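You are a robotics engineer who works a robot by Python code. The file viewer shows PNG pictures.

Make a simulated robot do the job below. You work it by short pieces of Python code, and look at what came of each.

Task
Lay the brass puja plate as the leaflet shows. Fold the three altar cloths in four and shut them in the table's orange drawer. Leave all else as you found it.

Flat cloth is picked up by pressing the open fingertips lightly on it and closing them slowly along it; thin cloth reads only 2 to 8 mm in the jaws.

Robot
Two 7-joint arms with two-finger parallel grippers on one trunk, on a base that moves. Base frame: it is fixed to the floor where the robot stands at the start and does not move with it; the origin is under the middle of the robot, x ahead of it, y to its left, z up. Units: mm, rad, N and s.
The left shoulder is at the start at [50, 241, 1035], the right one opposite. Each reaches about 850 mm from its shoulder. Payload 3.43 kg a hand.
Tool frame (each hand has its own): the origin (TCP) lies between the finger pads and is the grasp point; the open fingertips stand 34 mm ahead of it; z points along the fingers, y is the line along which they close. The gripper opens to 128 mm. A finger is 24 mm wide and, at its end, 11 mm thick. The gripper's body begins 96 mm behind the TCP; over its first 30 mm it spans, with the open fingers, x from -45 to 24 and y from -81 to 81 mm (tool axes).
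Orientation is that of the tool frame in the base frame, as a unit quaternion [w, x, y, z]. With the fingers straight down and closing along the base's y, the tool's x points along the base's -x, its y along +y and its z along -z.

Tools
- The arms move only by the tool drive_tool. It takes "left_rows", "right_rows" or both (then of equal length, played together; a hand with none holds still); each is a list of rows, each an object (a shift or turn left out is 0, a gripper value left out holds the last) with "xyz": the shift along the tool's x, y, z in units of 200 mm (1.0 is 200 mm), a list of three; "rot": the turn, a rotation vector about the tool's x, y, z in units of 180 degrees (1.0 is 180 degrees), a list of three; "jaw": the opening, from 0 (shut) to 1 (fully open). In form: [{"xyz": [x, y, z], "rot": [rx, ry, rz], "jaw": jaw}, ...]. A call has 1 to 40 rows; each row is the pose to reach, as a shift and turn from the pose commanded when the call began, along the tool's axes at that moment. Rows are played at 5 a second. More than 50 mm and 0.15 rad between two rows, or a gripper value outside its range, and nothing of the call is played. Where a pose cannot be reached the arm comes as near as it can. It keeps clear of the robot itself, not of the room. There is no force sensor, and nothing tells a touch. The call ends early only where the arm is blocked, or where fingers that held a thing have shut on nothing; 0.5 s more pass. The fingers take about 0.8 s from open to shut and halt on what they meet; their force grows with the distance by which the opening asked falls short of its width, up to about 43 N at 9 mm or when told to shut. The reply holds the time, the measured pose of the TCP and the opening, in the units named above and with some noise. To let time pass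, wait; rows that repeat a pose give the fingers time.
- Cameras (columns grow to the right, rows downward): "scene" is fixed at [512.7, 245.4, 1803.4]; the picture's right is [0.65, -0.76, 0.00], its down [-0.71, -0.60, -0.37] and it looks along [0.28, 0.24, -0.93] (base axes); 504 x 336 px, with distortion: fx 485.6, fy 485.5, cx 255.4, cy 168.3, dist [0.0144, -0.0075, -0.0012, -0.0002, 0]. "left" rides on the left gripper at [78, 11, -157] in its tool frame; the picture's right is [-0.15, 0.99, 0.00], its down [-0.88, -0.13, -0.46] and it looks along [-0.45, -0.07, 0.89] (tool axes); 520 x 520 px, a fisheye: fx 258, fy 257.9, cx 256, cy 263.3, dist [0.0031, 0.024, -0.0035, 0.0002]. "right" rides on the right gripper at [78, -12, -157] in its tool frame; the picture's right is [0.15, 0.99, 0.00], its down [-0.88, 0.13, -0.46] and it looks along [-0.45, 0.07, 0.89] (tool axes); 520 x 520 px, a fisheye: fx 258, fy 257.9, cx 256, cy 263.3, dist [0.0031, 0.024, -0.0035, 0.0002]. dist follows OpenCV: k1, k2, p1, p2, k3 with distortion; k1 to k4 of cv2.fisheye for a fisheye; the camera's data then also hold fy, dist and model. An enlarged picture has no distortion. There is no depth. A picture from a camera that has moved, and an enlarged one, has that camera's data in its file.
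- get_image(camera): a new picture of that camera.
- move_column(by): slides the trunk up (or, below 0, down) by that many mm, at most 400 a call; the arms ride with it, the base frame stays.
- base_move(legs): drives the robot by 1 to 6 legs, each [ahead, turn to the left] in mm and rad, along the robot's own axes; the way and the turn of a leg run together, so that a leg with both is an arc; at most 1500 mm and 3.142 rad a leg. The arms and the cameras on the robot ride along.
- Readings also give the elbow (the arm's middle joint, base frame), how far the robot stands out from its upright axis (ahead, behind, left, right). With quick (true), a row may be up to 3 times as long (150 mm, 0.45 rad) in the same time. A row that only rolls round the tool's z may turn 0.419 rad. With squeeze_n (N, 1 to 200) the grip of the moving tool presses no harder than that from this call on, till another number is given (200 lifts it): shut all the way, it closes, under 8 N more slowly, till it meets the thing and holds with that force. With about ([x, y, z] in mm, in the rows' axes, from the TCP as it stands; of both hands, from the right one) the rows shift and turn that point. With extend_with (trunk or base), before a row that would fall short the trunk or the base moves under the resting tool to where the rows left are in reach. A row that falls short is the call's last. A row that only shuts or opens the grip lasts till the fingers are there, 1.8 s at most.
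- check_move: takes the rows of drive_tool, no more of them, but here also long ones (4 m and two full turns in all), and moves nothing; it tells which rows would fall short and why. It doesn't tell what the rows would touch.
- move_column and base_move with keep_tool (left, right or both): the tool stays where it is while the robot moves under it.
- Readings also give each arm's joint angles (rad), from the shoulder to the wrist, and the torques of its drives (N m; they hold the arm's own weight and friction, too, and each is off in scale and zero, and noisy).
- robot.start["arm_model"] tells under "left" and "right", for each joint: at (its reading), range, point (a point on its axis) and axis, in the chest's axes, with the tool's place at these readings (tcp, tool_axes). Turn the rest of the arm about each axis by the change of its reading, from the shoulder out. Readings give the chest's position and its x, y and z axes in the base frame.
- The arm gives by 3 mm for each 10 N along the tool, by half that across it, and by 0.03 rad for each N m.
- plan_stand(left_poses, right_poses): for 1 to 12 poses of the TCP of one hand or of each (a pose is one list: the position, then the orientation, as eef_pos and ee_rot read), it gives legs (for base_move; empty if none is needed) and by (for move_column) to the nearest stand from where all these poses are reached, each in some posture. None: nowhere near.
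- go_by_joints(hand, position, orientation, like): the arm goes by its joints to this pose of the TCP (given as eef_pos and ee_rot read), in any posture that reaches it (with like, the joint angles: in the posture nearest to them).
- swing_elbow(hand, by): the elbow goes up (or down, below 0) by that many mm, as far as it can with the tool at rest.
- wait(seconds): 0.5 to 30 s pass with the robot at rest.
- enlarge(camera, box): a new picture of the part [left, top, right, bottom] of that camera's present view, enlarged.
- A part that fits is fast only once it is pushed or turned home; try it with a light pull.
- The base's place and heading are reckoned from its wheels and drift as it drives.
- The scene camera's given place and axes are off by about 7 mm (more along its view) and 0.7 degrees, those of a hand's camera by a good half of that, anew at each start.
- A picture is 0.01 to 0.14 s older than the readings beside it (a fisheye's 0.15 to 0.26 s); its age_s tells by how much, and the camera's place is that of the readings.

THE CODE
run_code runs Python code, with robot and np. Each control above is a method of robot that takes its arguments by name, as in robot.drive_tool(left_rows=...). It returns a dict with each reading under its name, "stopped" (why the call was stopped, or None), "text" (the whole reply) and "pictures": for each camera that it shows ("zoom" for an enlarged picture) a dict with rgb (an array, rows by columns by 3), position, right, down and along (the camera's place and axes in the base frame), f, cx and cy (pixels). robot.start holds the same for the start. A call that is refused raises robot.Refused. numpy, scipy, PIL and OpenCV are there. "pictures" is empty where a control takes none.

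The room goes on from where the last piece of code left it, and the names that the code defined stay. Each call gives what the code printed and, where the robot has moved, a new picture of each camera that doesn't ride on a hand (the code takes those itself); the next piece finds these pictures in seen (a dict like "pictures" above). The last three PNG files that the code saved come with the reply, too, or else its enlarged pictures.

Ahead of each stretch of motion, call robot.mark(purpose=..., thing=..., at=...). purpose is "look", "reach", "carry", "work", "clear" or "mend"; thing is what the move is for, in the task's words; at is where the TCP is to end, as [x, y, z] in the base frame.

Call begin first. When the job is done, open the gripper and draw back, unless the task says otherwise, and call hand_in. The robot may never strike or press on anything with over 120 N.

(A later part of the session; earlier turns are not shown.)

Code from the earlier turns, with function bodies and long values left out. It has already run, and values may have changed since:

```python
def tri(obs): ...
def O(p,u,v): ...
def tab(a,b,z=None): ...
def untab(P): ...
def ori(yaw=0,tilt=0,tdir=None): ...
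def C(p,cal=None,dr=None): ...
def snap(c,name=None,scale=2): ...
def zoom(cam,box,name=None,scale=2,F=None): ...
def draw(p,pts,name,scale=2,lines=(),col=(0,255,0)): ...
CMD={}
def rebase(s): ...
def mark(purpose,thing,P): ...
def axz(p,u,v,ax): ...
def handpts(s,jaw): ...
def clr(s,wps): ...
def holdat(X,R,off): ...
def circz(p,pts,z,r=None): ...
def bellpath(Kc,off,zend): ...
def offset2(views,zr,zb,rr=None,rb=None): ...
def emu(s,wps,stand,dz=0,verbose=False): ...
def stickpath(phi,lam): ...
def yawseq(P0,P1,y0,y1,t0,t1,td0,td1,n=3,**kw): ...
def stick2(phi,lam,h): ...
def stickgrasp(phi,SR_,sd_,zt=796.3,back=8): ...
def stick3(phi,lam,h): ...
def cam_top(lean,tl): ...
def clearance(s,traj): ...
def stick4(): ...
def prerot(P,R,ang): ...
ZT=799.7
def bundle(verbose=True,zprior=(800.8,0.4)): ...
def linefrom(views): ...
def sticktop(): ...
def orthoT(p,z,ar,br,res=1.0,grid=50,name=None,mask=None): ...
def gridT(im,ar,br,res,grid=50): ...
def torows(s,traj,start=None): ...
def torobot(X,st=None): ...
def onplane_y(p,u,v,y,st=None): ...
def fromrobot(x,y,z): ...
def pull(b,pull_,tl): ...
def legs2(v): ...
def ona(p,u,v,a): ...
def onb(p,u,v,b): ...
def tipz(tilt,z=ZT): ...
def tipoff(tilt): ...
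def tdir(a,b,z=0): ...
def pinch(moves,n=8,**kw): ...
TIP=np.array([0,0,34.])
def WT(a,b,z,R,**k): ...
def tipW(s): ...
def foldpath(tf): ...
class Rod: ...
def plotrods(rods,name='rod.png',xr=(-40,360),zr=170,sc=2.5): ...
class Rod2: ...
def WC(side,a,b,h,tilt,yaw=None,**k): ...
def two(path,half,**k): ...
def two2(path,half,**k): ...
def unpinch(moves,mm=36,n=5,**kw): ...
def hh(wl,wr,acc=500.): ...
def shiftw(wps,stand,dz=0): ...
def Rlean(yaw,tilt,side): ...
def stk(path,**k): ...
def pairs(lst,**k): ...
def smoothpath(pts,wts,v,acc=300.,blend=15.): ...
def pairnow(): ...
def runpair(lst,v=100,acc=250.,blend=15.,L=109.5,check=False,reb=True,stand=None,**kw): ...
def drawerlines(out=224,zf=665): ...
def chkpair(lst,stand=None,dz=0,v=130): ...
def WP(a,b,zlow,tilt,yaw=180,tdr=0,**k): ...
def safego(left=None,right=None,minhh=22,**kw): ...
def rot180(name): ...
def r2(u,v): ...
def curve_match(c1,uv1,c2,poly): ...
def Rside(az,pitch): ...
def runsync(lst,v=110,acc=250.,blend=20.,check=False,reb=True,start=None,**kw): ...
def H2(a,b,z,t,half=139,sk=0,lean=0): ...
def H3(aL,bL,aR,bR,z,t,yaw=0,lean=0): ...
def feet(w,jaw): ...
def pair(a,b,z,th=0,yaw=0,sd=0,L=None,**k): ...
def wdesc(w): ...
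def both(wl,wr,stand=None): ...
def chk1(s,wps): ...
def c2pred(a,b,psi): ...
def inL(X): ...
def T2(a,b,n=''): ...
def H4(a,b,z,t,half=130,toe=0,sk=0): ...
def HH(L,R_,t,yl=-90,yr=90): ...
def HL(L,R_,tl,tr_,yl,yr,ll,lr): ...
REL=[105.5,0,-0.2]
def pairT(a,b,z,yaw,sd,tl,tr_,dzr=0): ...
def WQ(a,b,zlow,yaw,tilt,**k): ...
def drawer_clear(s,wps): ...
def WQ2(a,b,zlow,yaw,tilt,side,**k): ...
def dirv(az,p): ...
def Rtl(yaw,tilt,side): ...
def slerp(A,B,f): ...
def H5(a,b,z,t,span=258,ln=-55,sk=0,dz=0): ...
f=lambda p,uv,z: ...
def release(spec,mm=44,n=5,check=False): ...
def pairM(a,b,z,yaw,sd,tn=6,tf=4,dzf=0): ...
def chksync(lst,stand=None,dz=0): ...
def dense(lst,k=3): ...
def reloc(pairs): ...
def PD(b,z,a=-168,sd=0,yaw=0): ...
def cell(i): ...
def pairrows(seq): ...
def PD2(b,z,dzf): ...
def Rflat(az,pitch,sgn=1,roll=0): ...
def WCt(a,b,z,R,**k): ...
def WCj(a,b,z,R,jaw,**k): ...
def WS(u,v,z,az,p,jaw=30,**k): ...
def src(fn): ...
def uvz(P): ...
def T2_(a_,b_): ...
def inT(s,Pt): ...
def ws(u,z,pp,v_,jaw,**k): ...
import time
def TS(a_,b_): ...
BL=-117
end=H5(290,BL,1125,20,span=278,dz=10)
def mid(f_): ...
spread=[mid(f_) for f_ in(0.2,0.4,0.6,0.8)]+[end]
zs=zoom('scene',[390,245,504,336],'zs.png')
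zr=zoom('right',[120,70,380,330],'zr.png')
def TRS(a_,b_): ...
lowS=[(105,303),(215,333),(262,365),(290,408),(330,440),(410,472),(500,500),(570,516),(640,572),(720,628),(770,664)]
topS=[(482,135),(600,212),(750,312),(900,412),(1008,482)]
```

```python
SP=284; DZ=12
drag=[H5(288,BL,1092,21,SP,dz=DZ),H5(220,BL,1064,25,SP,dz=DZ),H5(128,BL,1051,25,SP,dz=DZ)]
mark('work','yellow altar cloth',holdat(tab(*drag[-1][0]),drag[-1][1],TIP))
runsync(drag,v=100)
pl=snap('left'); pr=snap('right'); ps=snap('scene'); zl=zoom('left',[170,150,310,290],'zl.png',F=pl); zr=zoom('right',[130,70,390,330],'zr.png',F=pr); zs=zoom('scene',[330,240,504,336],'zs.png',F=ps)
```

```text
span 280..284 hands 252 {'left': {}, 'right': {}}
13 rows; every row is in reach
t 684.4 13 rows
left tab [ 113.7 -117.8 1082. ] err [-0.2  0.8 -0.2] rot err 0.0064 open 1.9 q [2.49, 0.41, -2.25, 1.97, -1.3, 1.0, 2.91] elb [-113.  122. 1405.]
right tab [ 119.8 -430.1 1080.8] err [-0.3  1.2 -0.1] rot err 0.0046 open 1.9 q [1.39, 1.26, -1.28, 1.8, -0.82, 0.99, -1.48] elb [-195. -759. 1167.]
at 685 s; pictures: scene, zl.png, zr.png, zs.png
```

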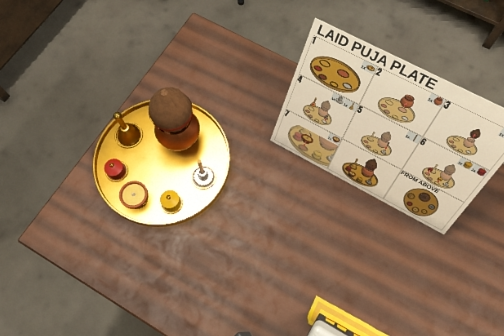

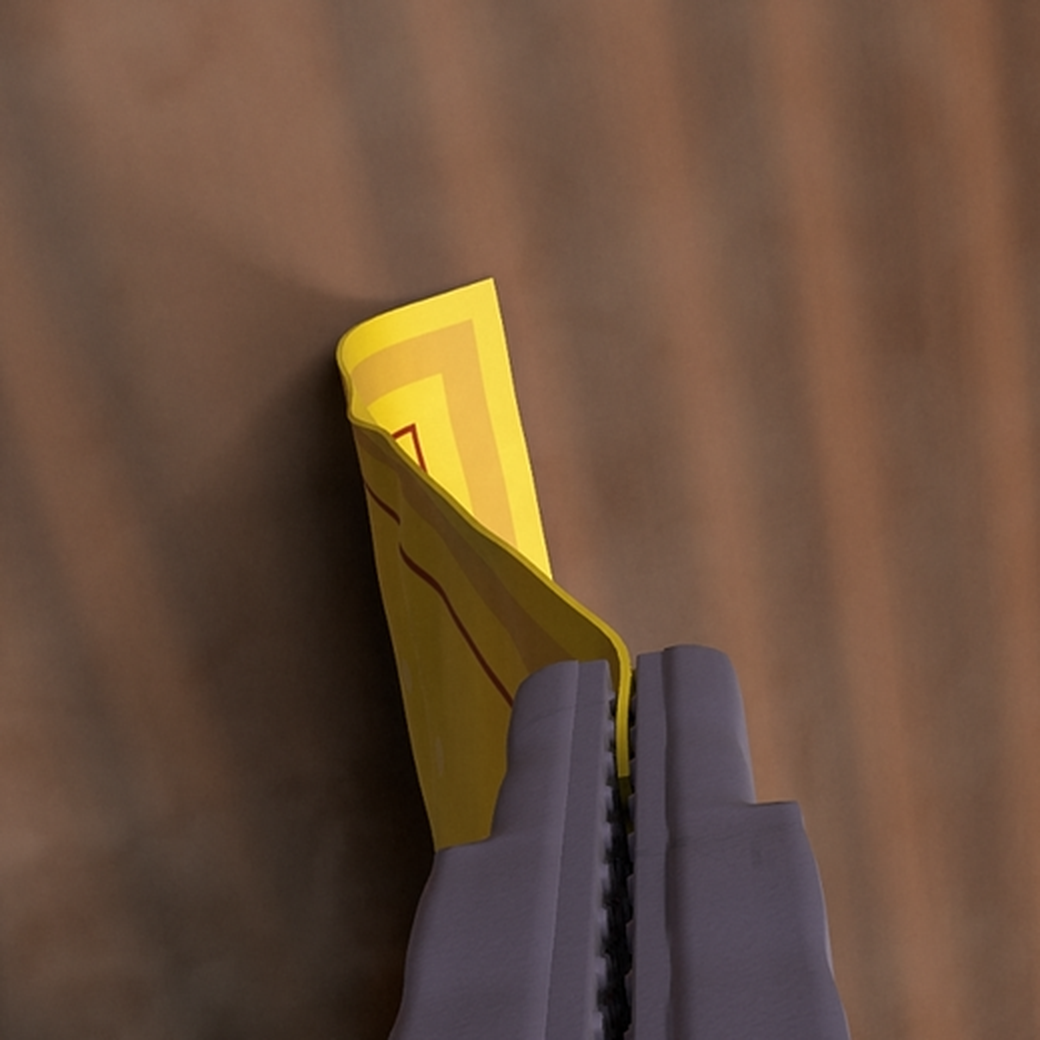

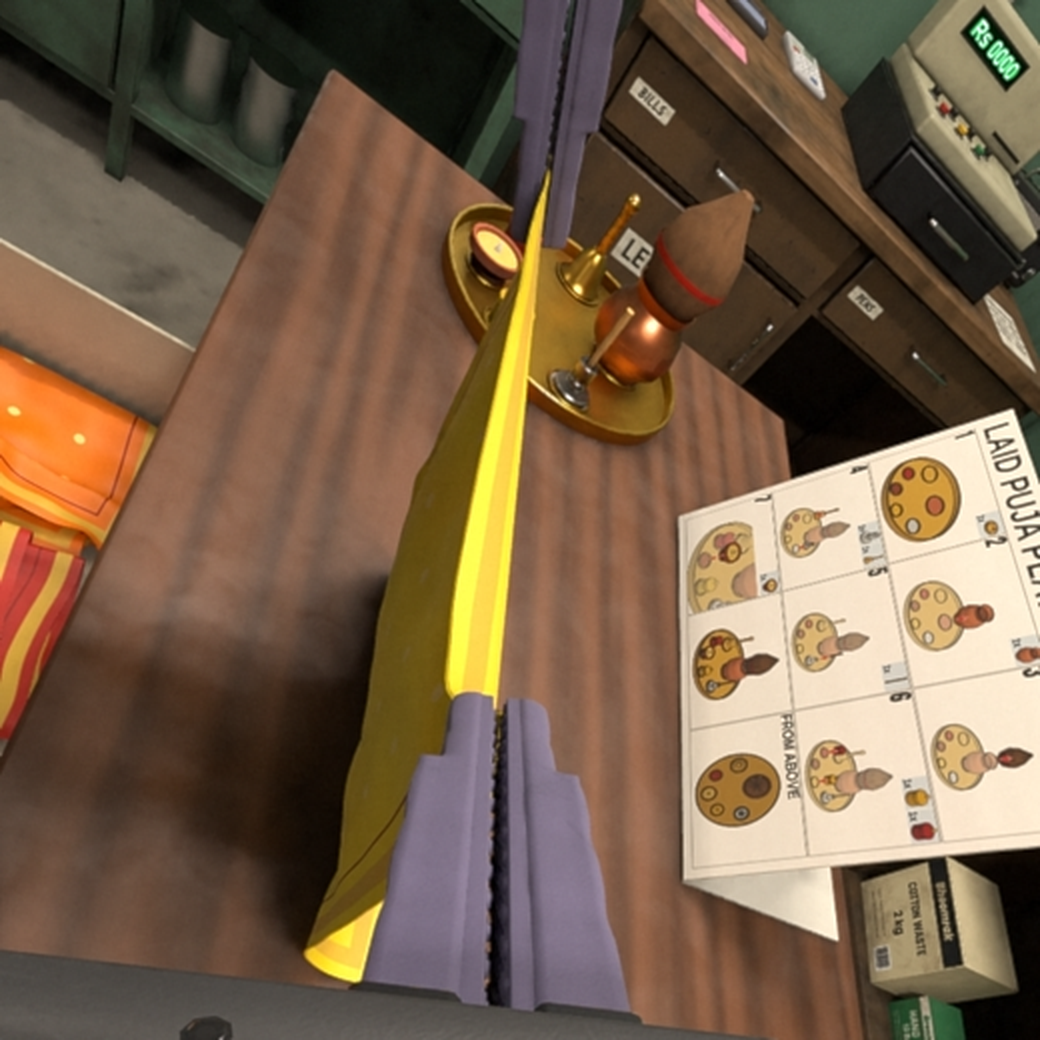

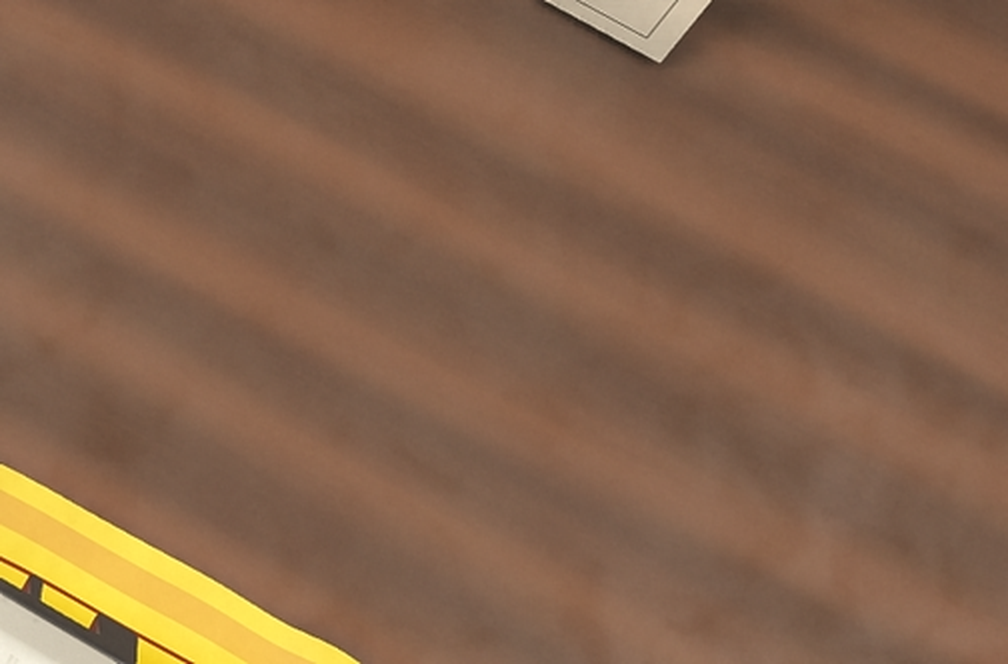

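```python
print('LL',f(zl,(492,279),801),f(zl,(552,578),801),'side',f(zl,(400,308),801))
print([f(zs,uv,801) for uv in[(0,463),(200,567),(358,662)]], f(ps,(632,591),801))
print('right side',f(zr,(358,982),801),f(zr,(330,975),802))
SP=286
fold=[H5(98,BL,1003,19,SP,dz=DZ),H5(58,BL,950,9,SP,-53,dz=DZ),H5(42,BL,926,6,SP,-52,dz=DZ),H5(58,BL,908,0,SP,-50,dz=DZ),H5(103,BL,884,-3,SP,-48,dz=11),H5(150,BL,844,-5,SP,-45,dz=9)]
fin=[H5(170,BL,824,-6,SP,-45,dz=6),H5(184,BL,808,-7,SP,-45,dz=4)]
print(chksync(dense([drag[-1]]+fold+fin,3)))
```

```text
LL [ 207.4 -101.3  801. ] [ 208.9 -180.2  801. ] side [ 182.6 -103.1  801. ]
[array([ 210.2, -127.1,  801. ]), array([ 214.2, -201.3,  801. ]), array([ 213.5, -260.4,  801. ])] [209.6 -95.4 801. ]
right side [ 198.1 -409.6  801. ] [ 180.6 -409.5  802. ]
every row is in reach
at 685 s; pictures: scene
```

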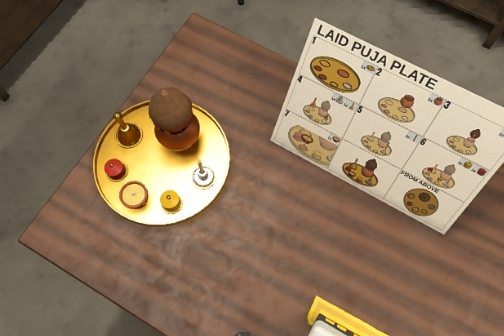

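```python
BL=-112
fold=[H5(98,-115,1003,19,SP,dz=DZ),H5(58,-113,950,9,SP,-53,dz=DZ),H5(42,BL,926,6,SP,-52,dz=DZ),H5(58,BL,908,0,SP,-50,dz=DZ),H5(103,BL,884,-3,SP,-49,dz=11,sk=-1),H5(146,BL,845,-5,SP,-47,dz=9,sk=-2)]
mark('work','yellow altar cloth',holdat(tab(*fold[-1][0]),fold[-1][1],TIP))
runsync(fold,v=100,blend=12)
pl=snap('left'); pr=snap('right'); ps=snap('scene'); zl=zoom('left',[130,130,330,330],'zl.png',F=pl); zr=zoom('right',[130,70,390,330],'zr.png',F=pr); zs=zoom('scene',[280,240,440,336],'zs.png',F=ps)
```

```text
span 285..286 hands 257 {'left': {'table': 44.3}, 'right': {'table': 44.6}}
19 rows; every row is in reach
t 689.1 19 rows
left tab [ 145.9 -112.   878.9] err [ 1.   0.2 -0. ] rot err 0.0044 open 1.9 q [1.82, 0.28, -2.22, 1.35, -1.1, 1.14, 2.43] elb [  -5.   82. 1246.]
right tab [ 150.  -422.4  876.5] err [ 0.1 -0.5  0.6] rot err 0.0055 open 1.9 q [1.24, 0.86, -1.51, 1.25, -0.86, 1.17, -1.43] elb [-101. -692. 1113.]
at 689 s; pictures: scene, zl.png, zr.png, zs.png
```

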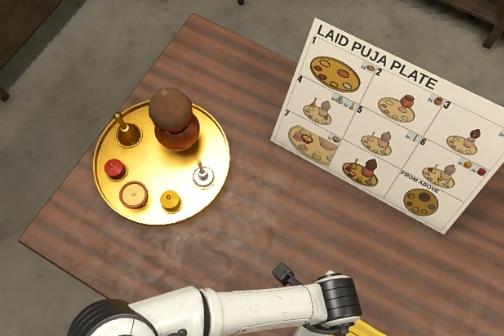

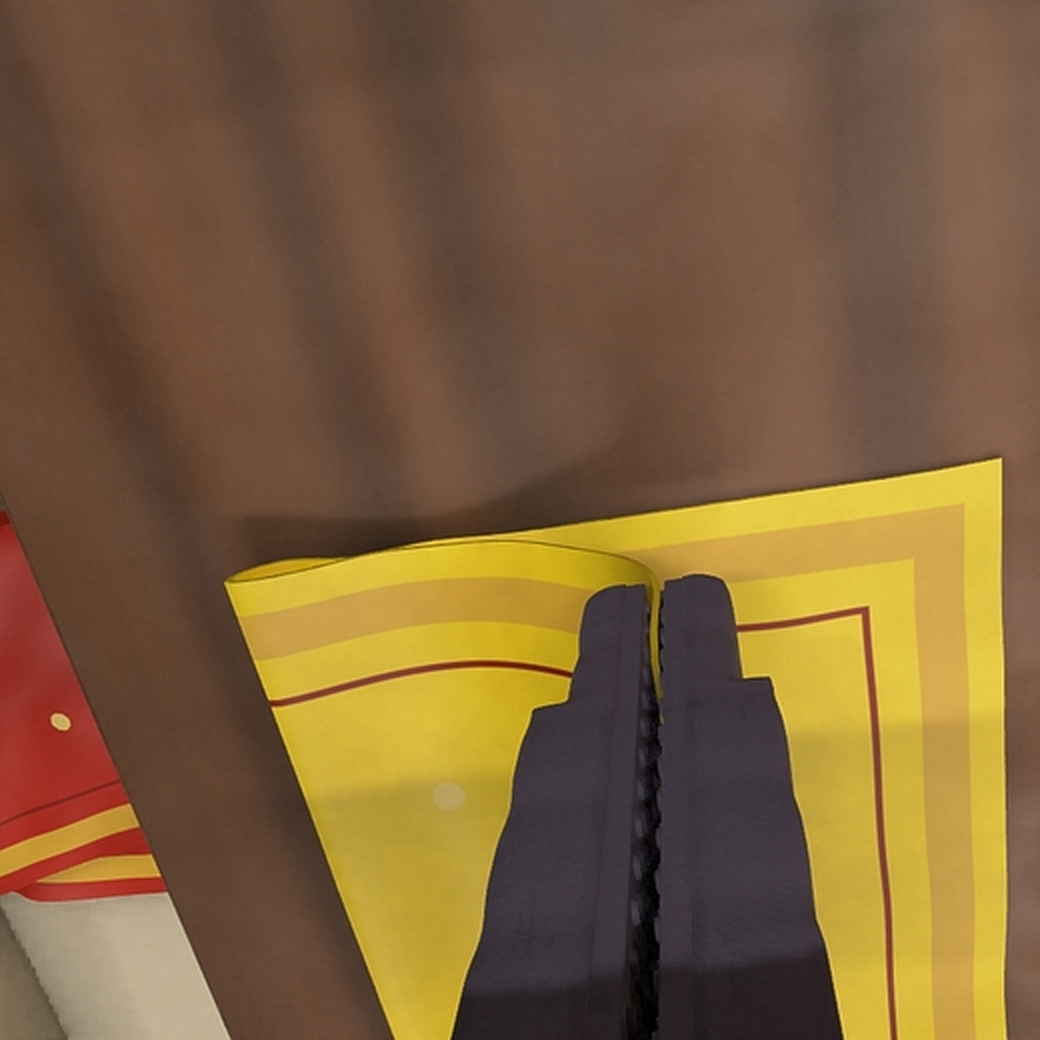

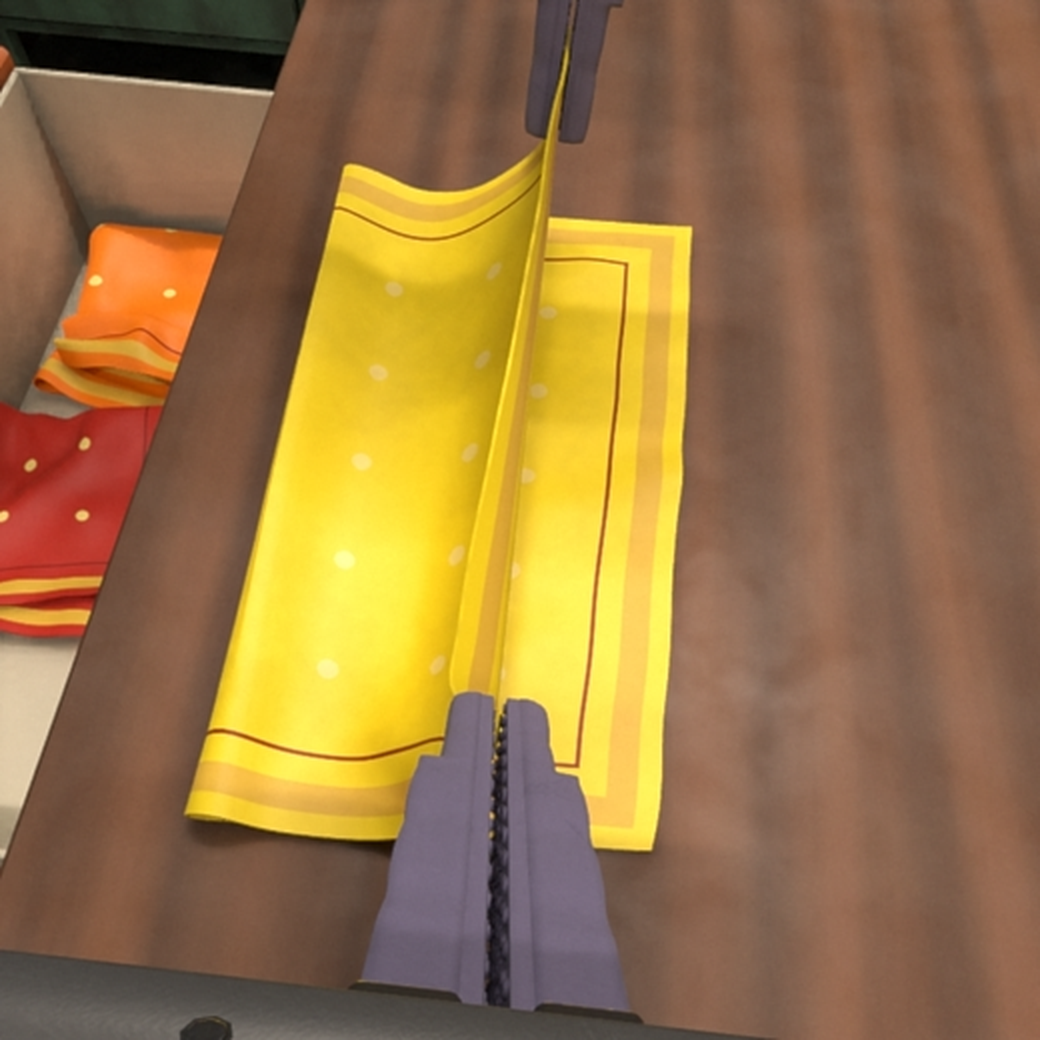

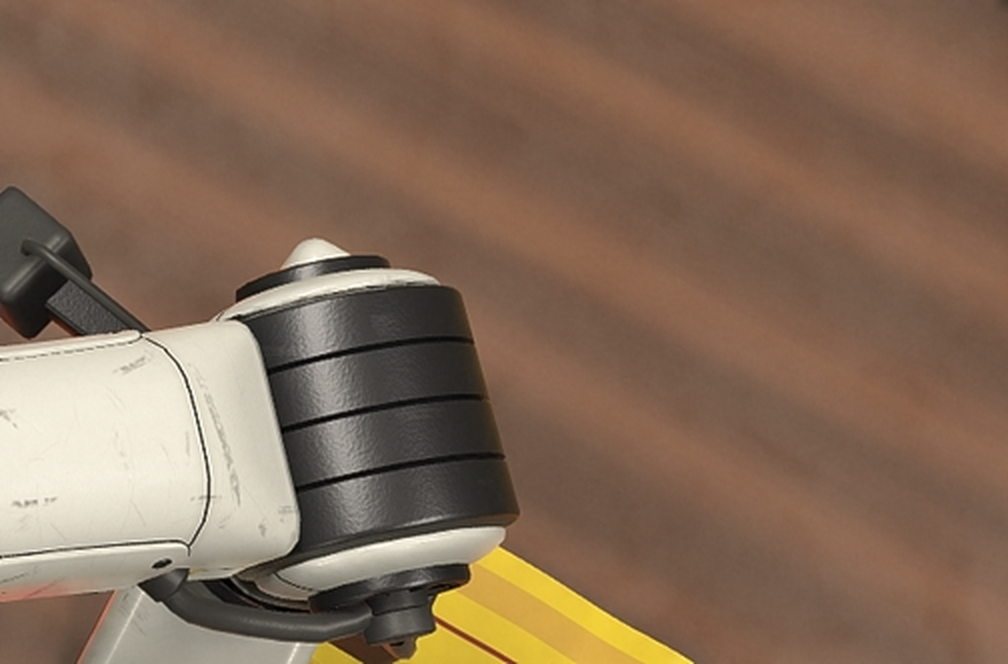

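```python
print('LL',T2_((1001,459),(691,227)),'LR',f(zr,(653,850),801),'edge',f(zr,(680,500),801),f(zr,(668,690),801))
print('dot top',T2_((449,796),(394,289)))
for uv in [(394,289),(378,373),(361,461),(344,559),(328,668)]: print('top row1',f(zr,uv,805),f(zr,uv,810))
for uv in [(548,313),(538,391),(528,476),(516,570)]: print('bottom row',f(zr,uv,801.2))
print('foldL',f(zl,(225,581),810),f(zl,(390,1030),810),'foldR',f(zr,(185,815),810),f(zr,(250,540),810),f(zr,(300,335),810))
print('right side top',f(zr,(300,833),805),f(zr,(380,841),805),'bottom',f(zr,(600,848),801))
sideL=[(228,582),(300,570),(380,550),(450,541),(520,541),(600,551),(640,566),(656,590)]
for uv in [(350,163),(385,175),(420,188),(455,190),(490,180),(520,162)]: print(curve_match(C(zr),uv,C(zl),sideL))
```

```text
LL (array([210.6, -98.9, 801.7]), 0.5) LR [ 203.7 -408.5  801. ] edge [ 209.5 -261.   801. ] [ 207.1 -347.6  801. ]
dot top (array([  79.1, -163.9,  805.5]), 0.4)
top row1 [  79.4 -163.4  805. ] [  81.  -170.2  810. ]
top row1 [  80.4 -213.7  805. ] [  81.9 -219.4  810. ]
top row1 [  81.2 -261.1  805. ] [  82.7 -265.8  810. ]
top row1 [  82.7 -308.4  805. ] [  84.2 -312.1  810. ]
top row1 [  85.2 -355.2  805. ] [  86.7 -357.9  810. ]
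bottom row [ 148.3 -164.   801.2]
bottom row [ 147.9 -210.7  801.2]
bottom row [ 147.9 -256.7  801.2]
bottom row [ 147.5 -302.6  801.2]
foldL [  44.2 -102.3  810. ] [  46.3 -232.4  810. ] foldR [  51.  -416.3  810. ] [  48.2 -307.9  810. ] [  46.2 -202.5  810. ]
right side top [  87.3 -416.8  805. ] [ 113.7 -416.6  805. ] bottom [ 186.  -409.7  801. ]
(array([  50.6, -100.5,  816.3]), 0.1, array([237., 580.]))
(array([  66.3, -100.6,  812.8]), 0.1, array([313., 567.]))
(array([  82.4, -100.1,  808.3]), 0.1, array([392., 548.]))
(array([  98.8, -100.2,  808.9]), 0.0, array([465., 541.]))
(array([ 115.3, -100.6,  814.7]), 0.1, array([537., 543.]))
(array([ 128.6, -100.6,  823.2]), 0.1, array([593., 550.]))
at 689 s; pictures: none, as the robot has not moved
```

```python
fin=[((173,-111,833),Rtl(-90,-4,0),(170,-396,838),Rtl(270,-4,-46)),((182,-110.5,816),Rtl(-90,-2,0),(181,-395.5,821),Rtl(270,-2,-45)),((183,-110.5,807.5),Rtl(-90,0,0),(183,-395.5,814),Rtl(270,0,-45))]
mark('work','yellow altar cloth',holdat(tab(*fin[-1][0]),fin[-1][1],TIP))
runsync(fin,v=60,blend=8)
pl=snap('left'); pr=snap('right'); ps=snap('scene'); zl=zoom('left',[130,130,330,330],'zl.png',F=pl); zr=zoom('right',[110,70,370,330],'zr.png',F=pr); zs=zoom('scene',[280,240,440,336],'zs.png',F=ps)
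```

```text
span 285..286 hands 258 {'left': {'table': 7.8}, 'right': {'table': 5.8}}
7 rows; every row is in reach
t 691.1 7 rows
left tab [ 183.3 -110.2  841.2] err [-0.2 -0.3  0.3] rot err 0.0063 open 1.9 q [1.7, 0.25, -2.18, 1.21, -1.21, 1.09, 2.4] elb [   3.   73. 1210.]
right tab [ 183.5 -419.3  840.6] err [-0.5 -0.3 -2.6] rot err 0.0044 open 1.9 q [1.19, 0.75, -1.5, 1.09, -0.9, 1.12, -1.54] elb [ -84. -668. 1096.]
at 691 s; pictures: scene, zl.png, zr.png, zs.png
```

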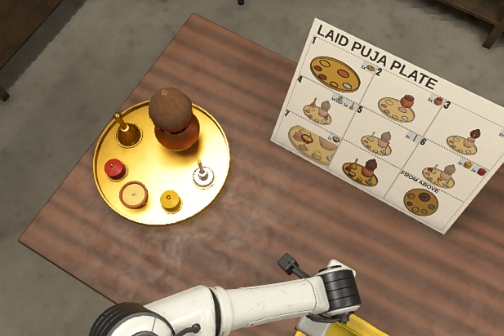

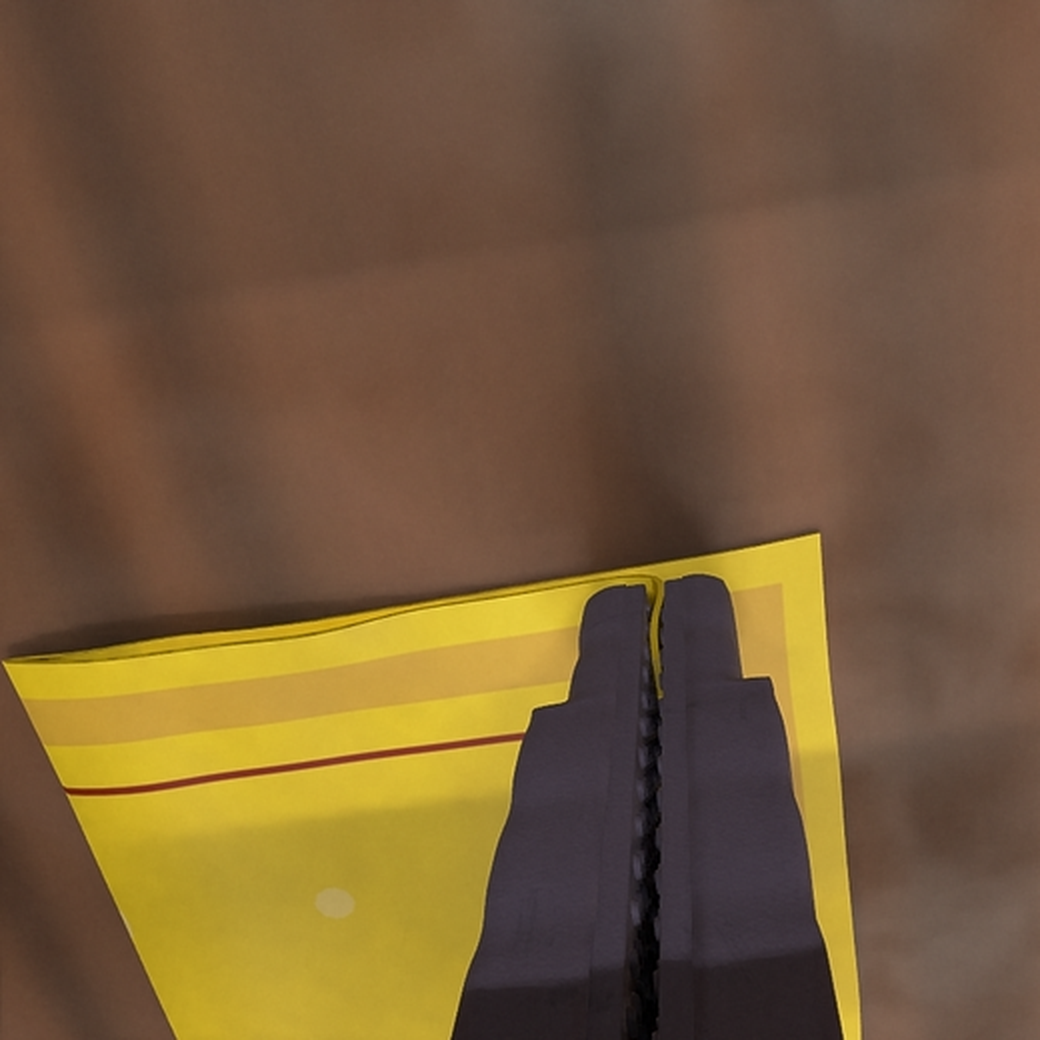

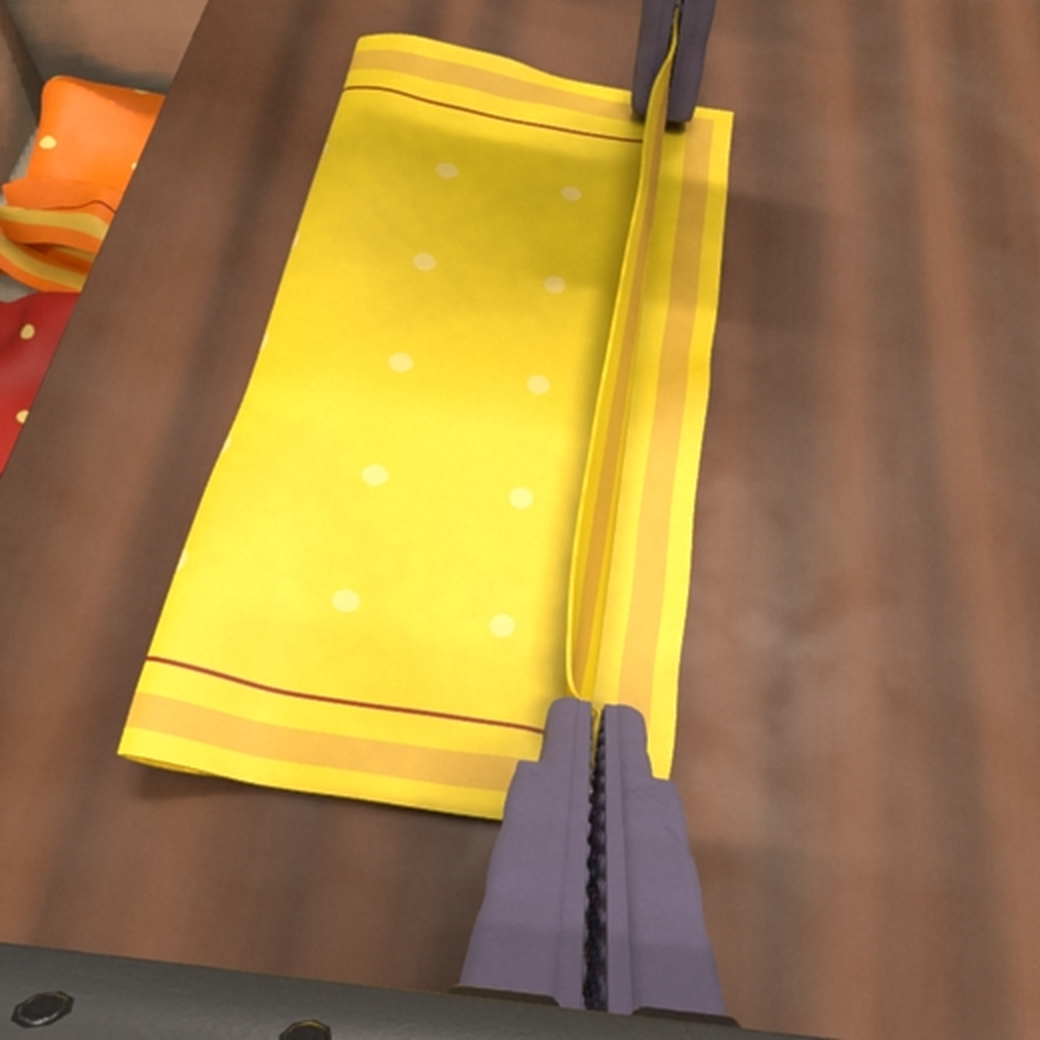

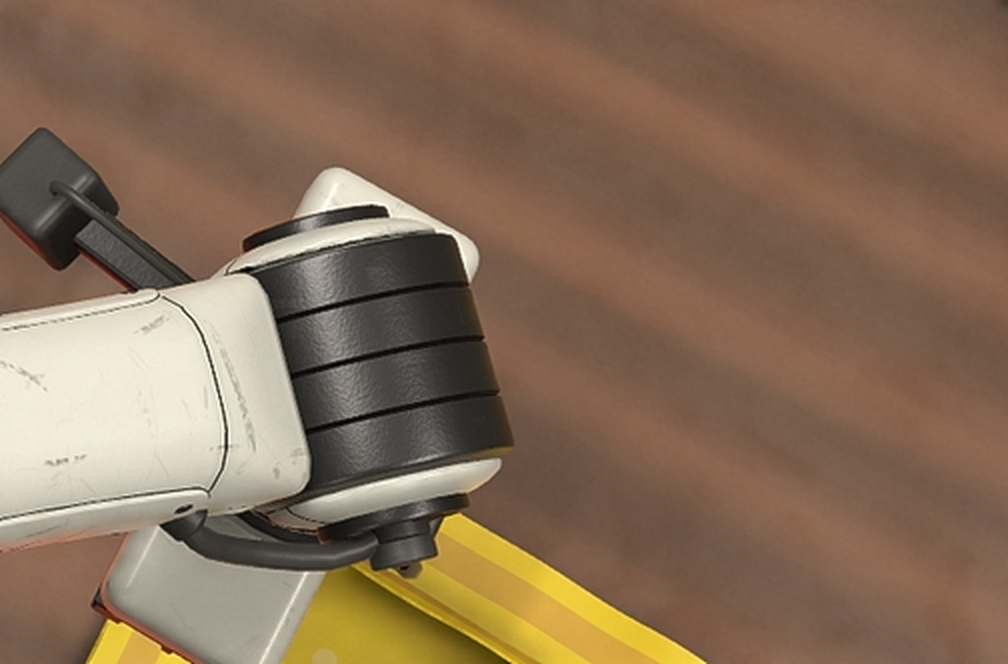

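```python
print('LL',T2_((819,533),(733,112)),'edge',f(zr,(708,390),801),f(zr,(690,580),801),f(zr,(671,775),801))
print('dot top',T2_((335,903),(447,171)))
for uv in [(571,193),(554,285),(538,384),(521,498),(502,625)]: print('top row2',f(zr,uv,802.5))
print('foldL',f(zl,(3,661),808),'foldR',f(zr,(118,753),808),f(zr,(250,390),808))
print('right side',f(zr,(300,789),802.5),f(zr,(490,817),802.5))
```

```text
LL (array([213.8, -96. , 801.6]), 0.6) edge [ 212.3 -247.1  801. ] [ 210.9 -327.5  801. ] [ 209.5 -395.9  801. ]
dot top (array([ 104.7, -162.2,  802. ]), 0.3)
top row2 [ 153.  -162.8  802.5]
top row2 [ 152.3 -211.7  802.5]
top row2 [ 152.3 -258.8  802.5]
top row2 [ 152.8 -307.1  802.5]
top row2 [ 153.3 -354.8  802.5]
foldL [ 62.4 -95.9 808. ] foldR [  58.3 -413.2  808. ] [  62.7 -286.4  808. ]
right side [ 105.4 -415.1  802.5] [ 158.5 -416.3  802.5]
at 691 s; pictures: none, as the robot has not moved
```

```python
rebase('left'); rebase('right')
sp={'left':((21.5,0,0),Rtl(-90,0,0)),'right':((22,0,-1),Rtl(270,0,-45))}
if 'short' not in release(sp,check=True)['text']:
    mark('clear','yellow altar cloth',CMD['left'][0]+tdir(21.5,0,0))
    release(sp)
pl=snap('left'); pr=snap('right'); ps=snap('scene'); zl=zoom('left',[130,130,330,330],'zl.png',F=pl); zr=zoom('right',[90,50,370,330],'zr.png',F=pr); zs=zoom('scene',[280,240,440,336],'zs.png',F=ps)
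```

```text
{'left': (7.4, 2), 'right': (7.5, 5)}
6 rows; every row is in reach
t 693.1 6 rows
left tab [ 204.7 -110.5  841.3] err [-0.2  0.2 -0.1] rot err 0.0028 open 43.9 q [1.66, 0.21, -2.16, 1.08, -1.19, 1.13, 2.33] elb [   5.   59. 1200.]
right tab [ 204.6 -420.1  837.9] err [0.9 1.  1.8] rot err 0.0108 open 43.9 q [1.21, 0.67, -1.49, 0.94, -0.9, 1.18, -1.58] elb [ -67. -647. 1094.]
at 693 s; pictures: scene, zl.png, zr.png, zs.png
```

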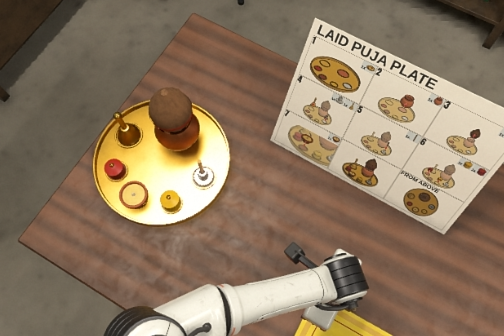

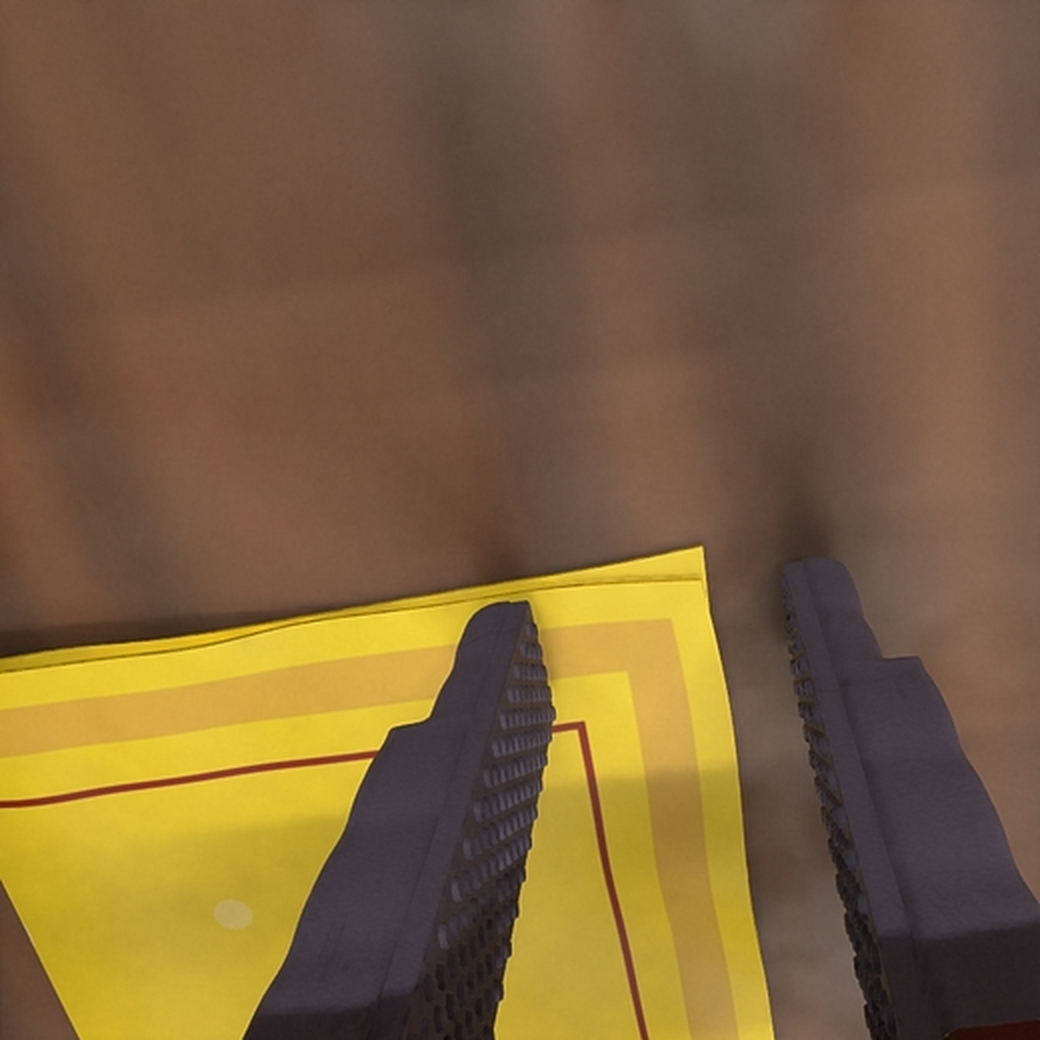

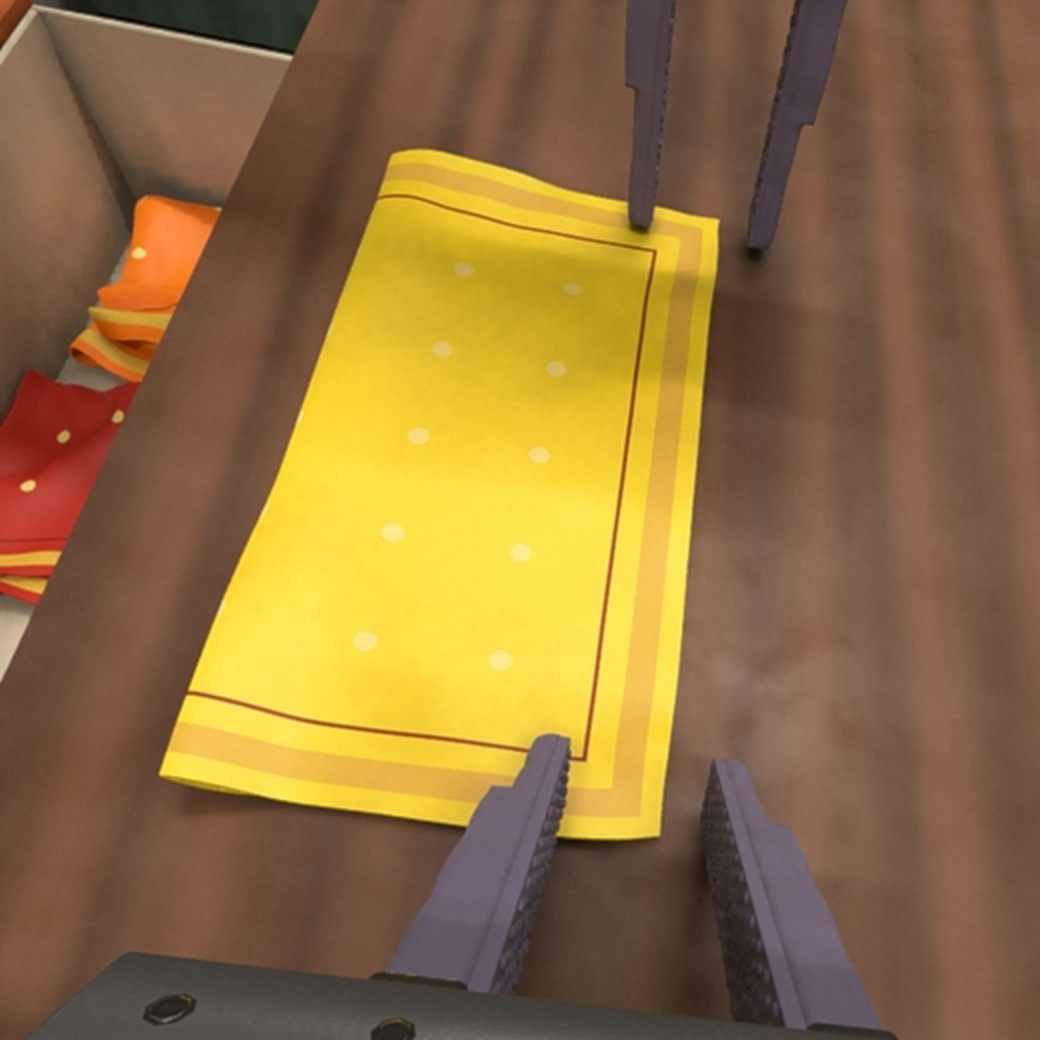

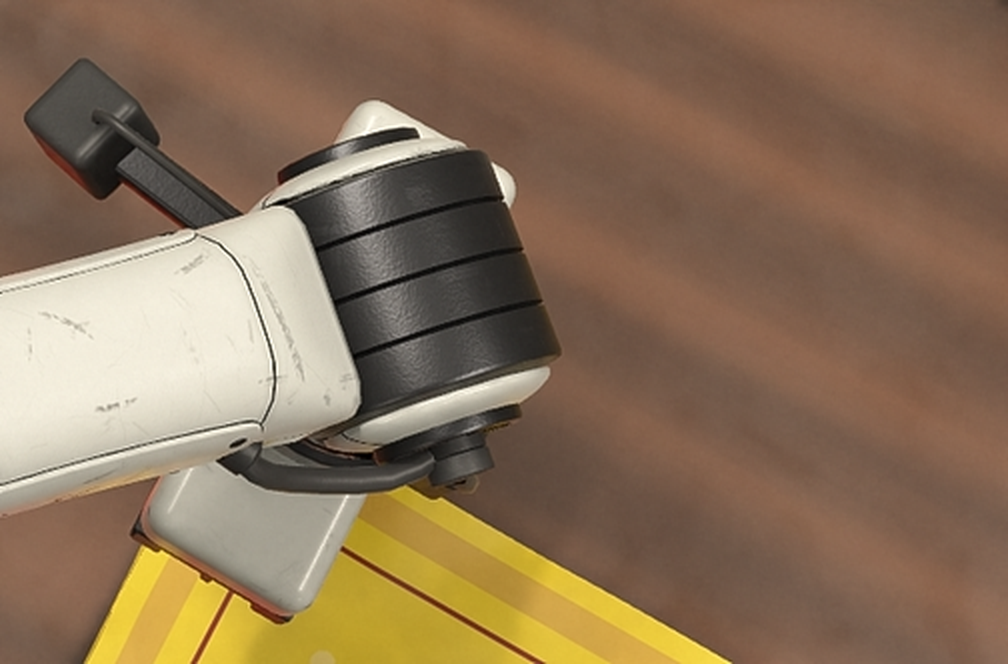

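```python
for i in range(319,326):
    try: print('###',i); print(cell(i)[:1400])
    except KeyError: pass
print(REL); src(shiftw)
print('LL lower',f(zl,(703,546),801),'UL',f(zl,(704,581),802.3),'side top',[f(zl,uv,802.5).tolist() for uv in[(600,582),(400,609),(300,622)]],f(zl,(100,660),810),'lower',[f(zl,uv,801).tolist() for uv in[(600,568),(400,600),(200,634),(10,657)]])
print('UR',f(zr,(660,835),802.3),'foldR',f(zr,(160,773),808),'foldL',f(zr,(388,158),810),f(zr,(275,485),808))
```

```text
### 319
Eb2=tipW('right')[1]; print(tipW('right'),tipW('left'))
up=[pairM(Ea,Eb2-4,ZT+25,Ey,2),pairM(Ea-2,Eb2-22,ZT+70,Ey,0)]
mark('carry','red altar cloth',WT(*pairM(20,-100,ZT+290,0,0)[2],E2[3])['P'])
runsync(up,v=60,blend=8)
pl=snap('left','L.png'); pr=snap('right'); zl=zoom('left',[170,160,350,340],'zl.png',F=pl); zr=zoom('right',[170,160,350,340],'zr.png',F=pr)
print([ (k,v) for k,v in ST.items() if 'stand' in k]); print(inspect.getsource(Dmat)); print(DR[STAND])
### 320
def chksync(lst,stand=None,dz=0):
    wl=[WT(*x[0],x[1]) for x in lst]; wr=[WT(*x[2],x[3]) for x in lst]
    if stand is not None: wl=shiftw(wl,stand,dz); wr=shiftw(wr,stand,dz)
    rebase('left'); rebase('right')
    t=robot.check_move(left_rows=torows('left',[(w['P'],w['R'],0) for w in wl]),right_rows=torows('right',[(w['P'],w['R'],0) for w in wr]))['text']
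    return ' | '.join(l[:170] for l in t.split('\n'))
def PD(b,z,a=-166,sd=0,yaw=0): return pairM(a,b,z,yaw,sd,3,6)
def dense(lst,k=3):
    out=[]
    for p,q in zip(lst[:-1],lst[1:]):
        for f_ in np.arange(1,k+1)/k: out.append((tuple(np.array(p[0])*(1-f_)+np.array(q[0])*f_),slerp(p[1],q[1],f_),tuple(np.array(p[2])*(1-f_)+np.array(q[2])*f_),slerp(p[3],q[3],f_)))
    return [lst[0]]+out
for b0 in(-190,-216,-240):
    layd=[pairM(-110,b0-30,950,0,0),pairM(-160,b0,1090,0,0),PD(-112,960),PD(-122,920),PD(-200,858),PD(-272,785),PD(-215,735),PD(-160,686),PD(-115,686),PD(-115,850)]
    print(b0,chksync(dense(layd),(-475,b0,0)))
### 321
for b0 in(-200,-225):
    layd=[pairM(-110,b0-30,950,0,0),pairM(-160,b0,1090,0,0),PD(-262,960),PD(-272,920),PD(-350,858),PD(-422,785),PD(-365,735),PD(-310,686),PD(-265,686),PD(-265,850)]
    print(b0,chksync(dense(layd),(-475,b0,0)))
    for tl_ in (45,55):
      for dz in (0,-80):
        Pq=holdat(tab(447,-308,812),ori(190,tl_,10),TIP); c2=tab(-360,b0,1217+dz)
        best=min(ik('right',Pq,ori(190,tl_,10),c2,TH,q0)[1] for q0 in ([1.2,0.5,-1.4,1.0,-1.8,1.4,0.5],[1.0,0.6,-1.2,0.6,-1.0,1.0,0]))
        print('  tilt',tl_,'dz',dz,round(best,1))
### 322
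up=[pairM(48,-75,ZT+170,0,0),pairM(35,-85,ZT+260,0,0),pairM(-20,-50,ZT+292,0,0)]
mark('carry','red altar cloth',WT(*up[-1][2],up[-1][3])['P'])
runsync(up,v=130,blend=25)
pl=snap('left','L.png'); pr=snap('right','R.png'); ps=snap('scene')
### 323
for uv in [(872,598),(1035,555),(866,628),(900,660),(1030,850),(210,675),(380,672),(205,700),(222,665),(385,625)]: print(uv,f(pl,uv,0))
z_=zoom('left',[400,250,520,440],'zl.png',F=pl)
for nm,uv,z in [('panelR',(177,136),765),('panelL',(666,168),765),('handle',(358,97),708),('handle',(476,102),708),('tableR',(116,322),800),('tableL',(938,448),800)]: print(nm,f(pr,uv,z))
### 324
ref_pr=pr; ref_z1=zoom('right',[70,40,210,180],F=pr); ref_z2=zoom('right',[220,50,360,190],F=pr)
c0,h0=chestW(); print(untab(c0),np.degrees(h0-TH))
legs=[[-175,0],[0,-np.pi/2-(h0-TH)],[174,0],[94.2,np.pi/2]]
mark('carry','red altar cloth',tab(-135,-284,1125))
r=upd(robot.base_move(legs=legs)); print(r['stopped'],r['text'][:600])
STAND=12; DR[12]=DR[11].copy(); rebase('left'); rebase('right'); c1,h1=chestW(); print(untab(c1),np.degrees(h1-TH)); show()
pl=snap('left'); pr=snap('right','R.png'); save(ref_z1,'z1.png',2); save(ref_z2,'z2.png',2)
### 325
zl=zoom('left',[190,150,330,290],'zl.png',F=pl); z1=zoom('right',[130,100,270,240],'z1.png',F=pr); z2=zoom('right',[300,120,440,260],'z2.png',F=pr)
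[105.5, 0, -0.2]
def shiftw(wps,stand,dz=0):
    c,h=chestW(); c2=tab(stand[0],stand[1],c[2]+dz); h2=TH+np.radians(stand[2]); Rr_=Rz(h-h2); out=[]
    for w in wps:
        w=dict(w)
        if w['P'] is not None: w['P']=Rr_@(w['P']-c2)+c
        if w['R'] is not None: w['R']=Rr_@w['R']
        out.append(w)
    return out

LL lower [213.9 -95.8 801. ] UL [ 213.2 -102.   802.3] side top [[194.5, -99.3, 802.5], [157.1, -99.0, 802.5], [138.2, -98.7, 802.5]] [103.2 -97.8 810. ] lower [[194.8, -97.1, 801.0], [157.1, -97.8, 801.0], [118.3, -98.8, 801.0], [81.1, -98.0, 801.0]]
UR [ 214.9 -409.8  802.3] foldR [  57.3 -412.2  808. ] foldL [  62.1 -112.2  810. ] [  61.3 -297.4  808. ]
at 693 s; pictures: none, as the robot has not moved
```

```python
Ea,Eb,Ey=75.5,-120,0
E1=pairM(Ea,Eb,ZT+30,Ey,3); print(E1[0],E1[2])
wl=[WT(206,-111,842,ori(-92,-1,0),v=120,blend=15),WT(E1[0][0]+8,E1[0][1],ZT+46,E1[1],jaw=56,v=120,w=0.72,blend=15),WT(*E1[0],E1[1],jaw=56,v=40,blend=0)]
wr=[WT(203,-400,850,Rtl(275,0,-42),v=120,blend=20),WT(90,-290,ZT+62,slerp(Rtl(275,0,-42),E1[3],0.85),jaw=56,v=150,w=0.72,blend=50),WT(68,-160,ZT+44,E1[3],jaw=56,v=150,blend=25),WT(*E1[2],E1[3],jaw=56,v=90,blend=0)]
print(hh(wl,wr)); print(chk1('left',wl),chk1('right',wr))
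E2=pairM(Ea,Eb,ZT+2,Ey,3)
print(chk1('left',wl+[WT(*E2[0],E2[1]),WT(*pairM(Ea,Eb-30,ZT+2,0,3)[0],E2[1]),WT(*pairM(Ea,-250,ZT+200,0,0)[0],E2[1]),WT(*pairM(30,-260,ZT+290,0,0)[0],E2[1])]))
print(chk1('right',wr+[WT(*E2[2],E2[3]),WT(*pairM(Ea,Eb-30,ZT+2,0,3)[2],E2[3]),WT(*pairM(Ea,-250,ZT+200,0,0)[2],E2[3]),WT(*pairM(30,-260,ZT+290,0,0)[2],E2[3])]))
```

```text
(np.float64(180.99999999999997), np.float64(-120.0104671912486), np.float64(829.5002740930491)) (np.float64(75.50000000000001), np.float64(-120.00000000000001), np.float64(829.7))
[259, 250, 231, 212, 185, 153, 125, 101, 82, 67, 49, 23, 15, 23, 33, 42, 45, 41, 39]
ok ok
ok
ok
at 693 s; pictures: scene
```

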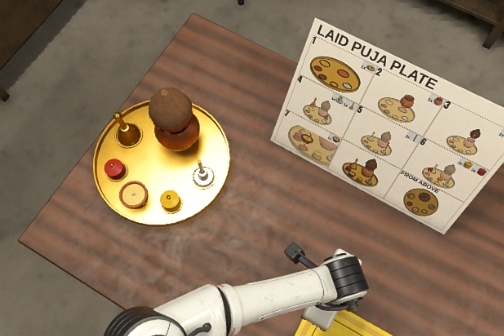

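```python
wr=[WT(203,-400,850,Rtl(275,0,-42),v=110,blend=20),WT(80,-300,ZT+62,slerp(Rtl(275,0,-42),E1[3],0.85),jaw=56,v=125,w=0.62,blend=50),WT(64,-170,ZT+44,E1[3],jaw=56,v=140,blend=25),WT(*E1[2],E1[3],jaw=56,v=90,blend=0)]
print(hh(wl,wr))
mark('reach','yellow altar cloth',wl[-1]['P']-np.array([0,0,28]))
safego(left=wl,right=wr,minhh=28)
pl=snap('left'); pr=snap('right'); zl=zoom('left',[150,140,370,360],F=pl); zr=zoom('right',[150,140,370,360],F=pr)
_=draw(zl,[],'zl.png',lines=feet(WT(*E2[0],E2[1]),56)); _=draw(zr,[],'zr.png',lines=feet(WT(*E2[2],E2[3]),56))
```

```text
[259, 251, 233, 216, 196, 168, 142, 120, 100, 85, 75, 63, 43, 19, 27, 35, 43, 48, 46, 42, 39]
hands too near [259, 251, 233, 216, 196, 168, 142, 120, 100, 85, 75, 63, 43, 19, 27, 35, 43, 48, 46, 42, 39]
at 693 s; pictures: zl.png, zr.png
```

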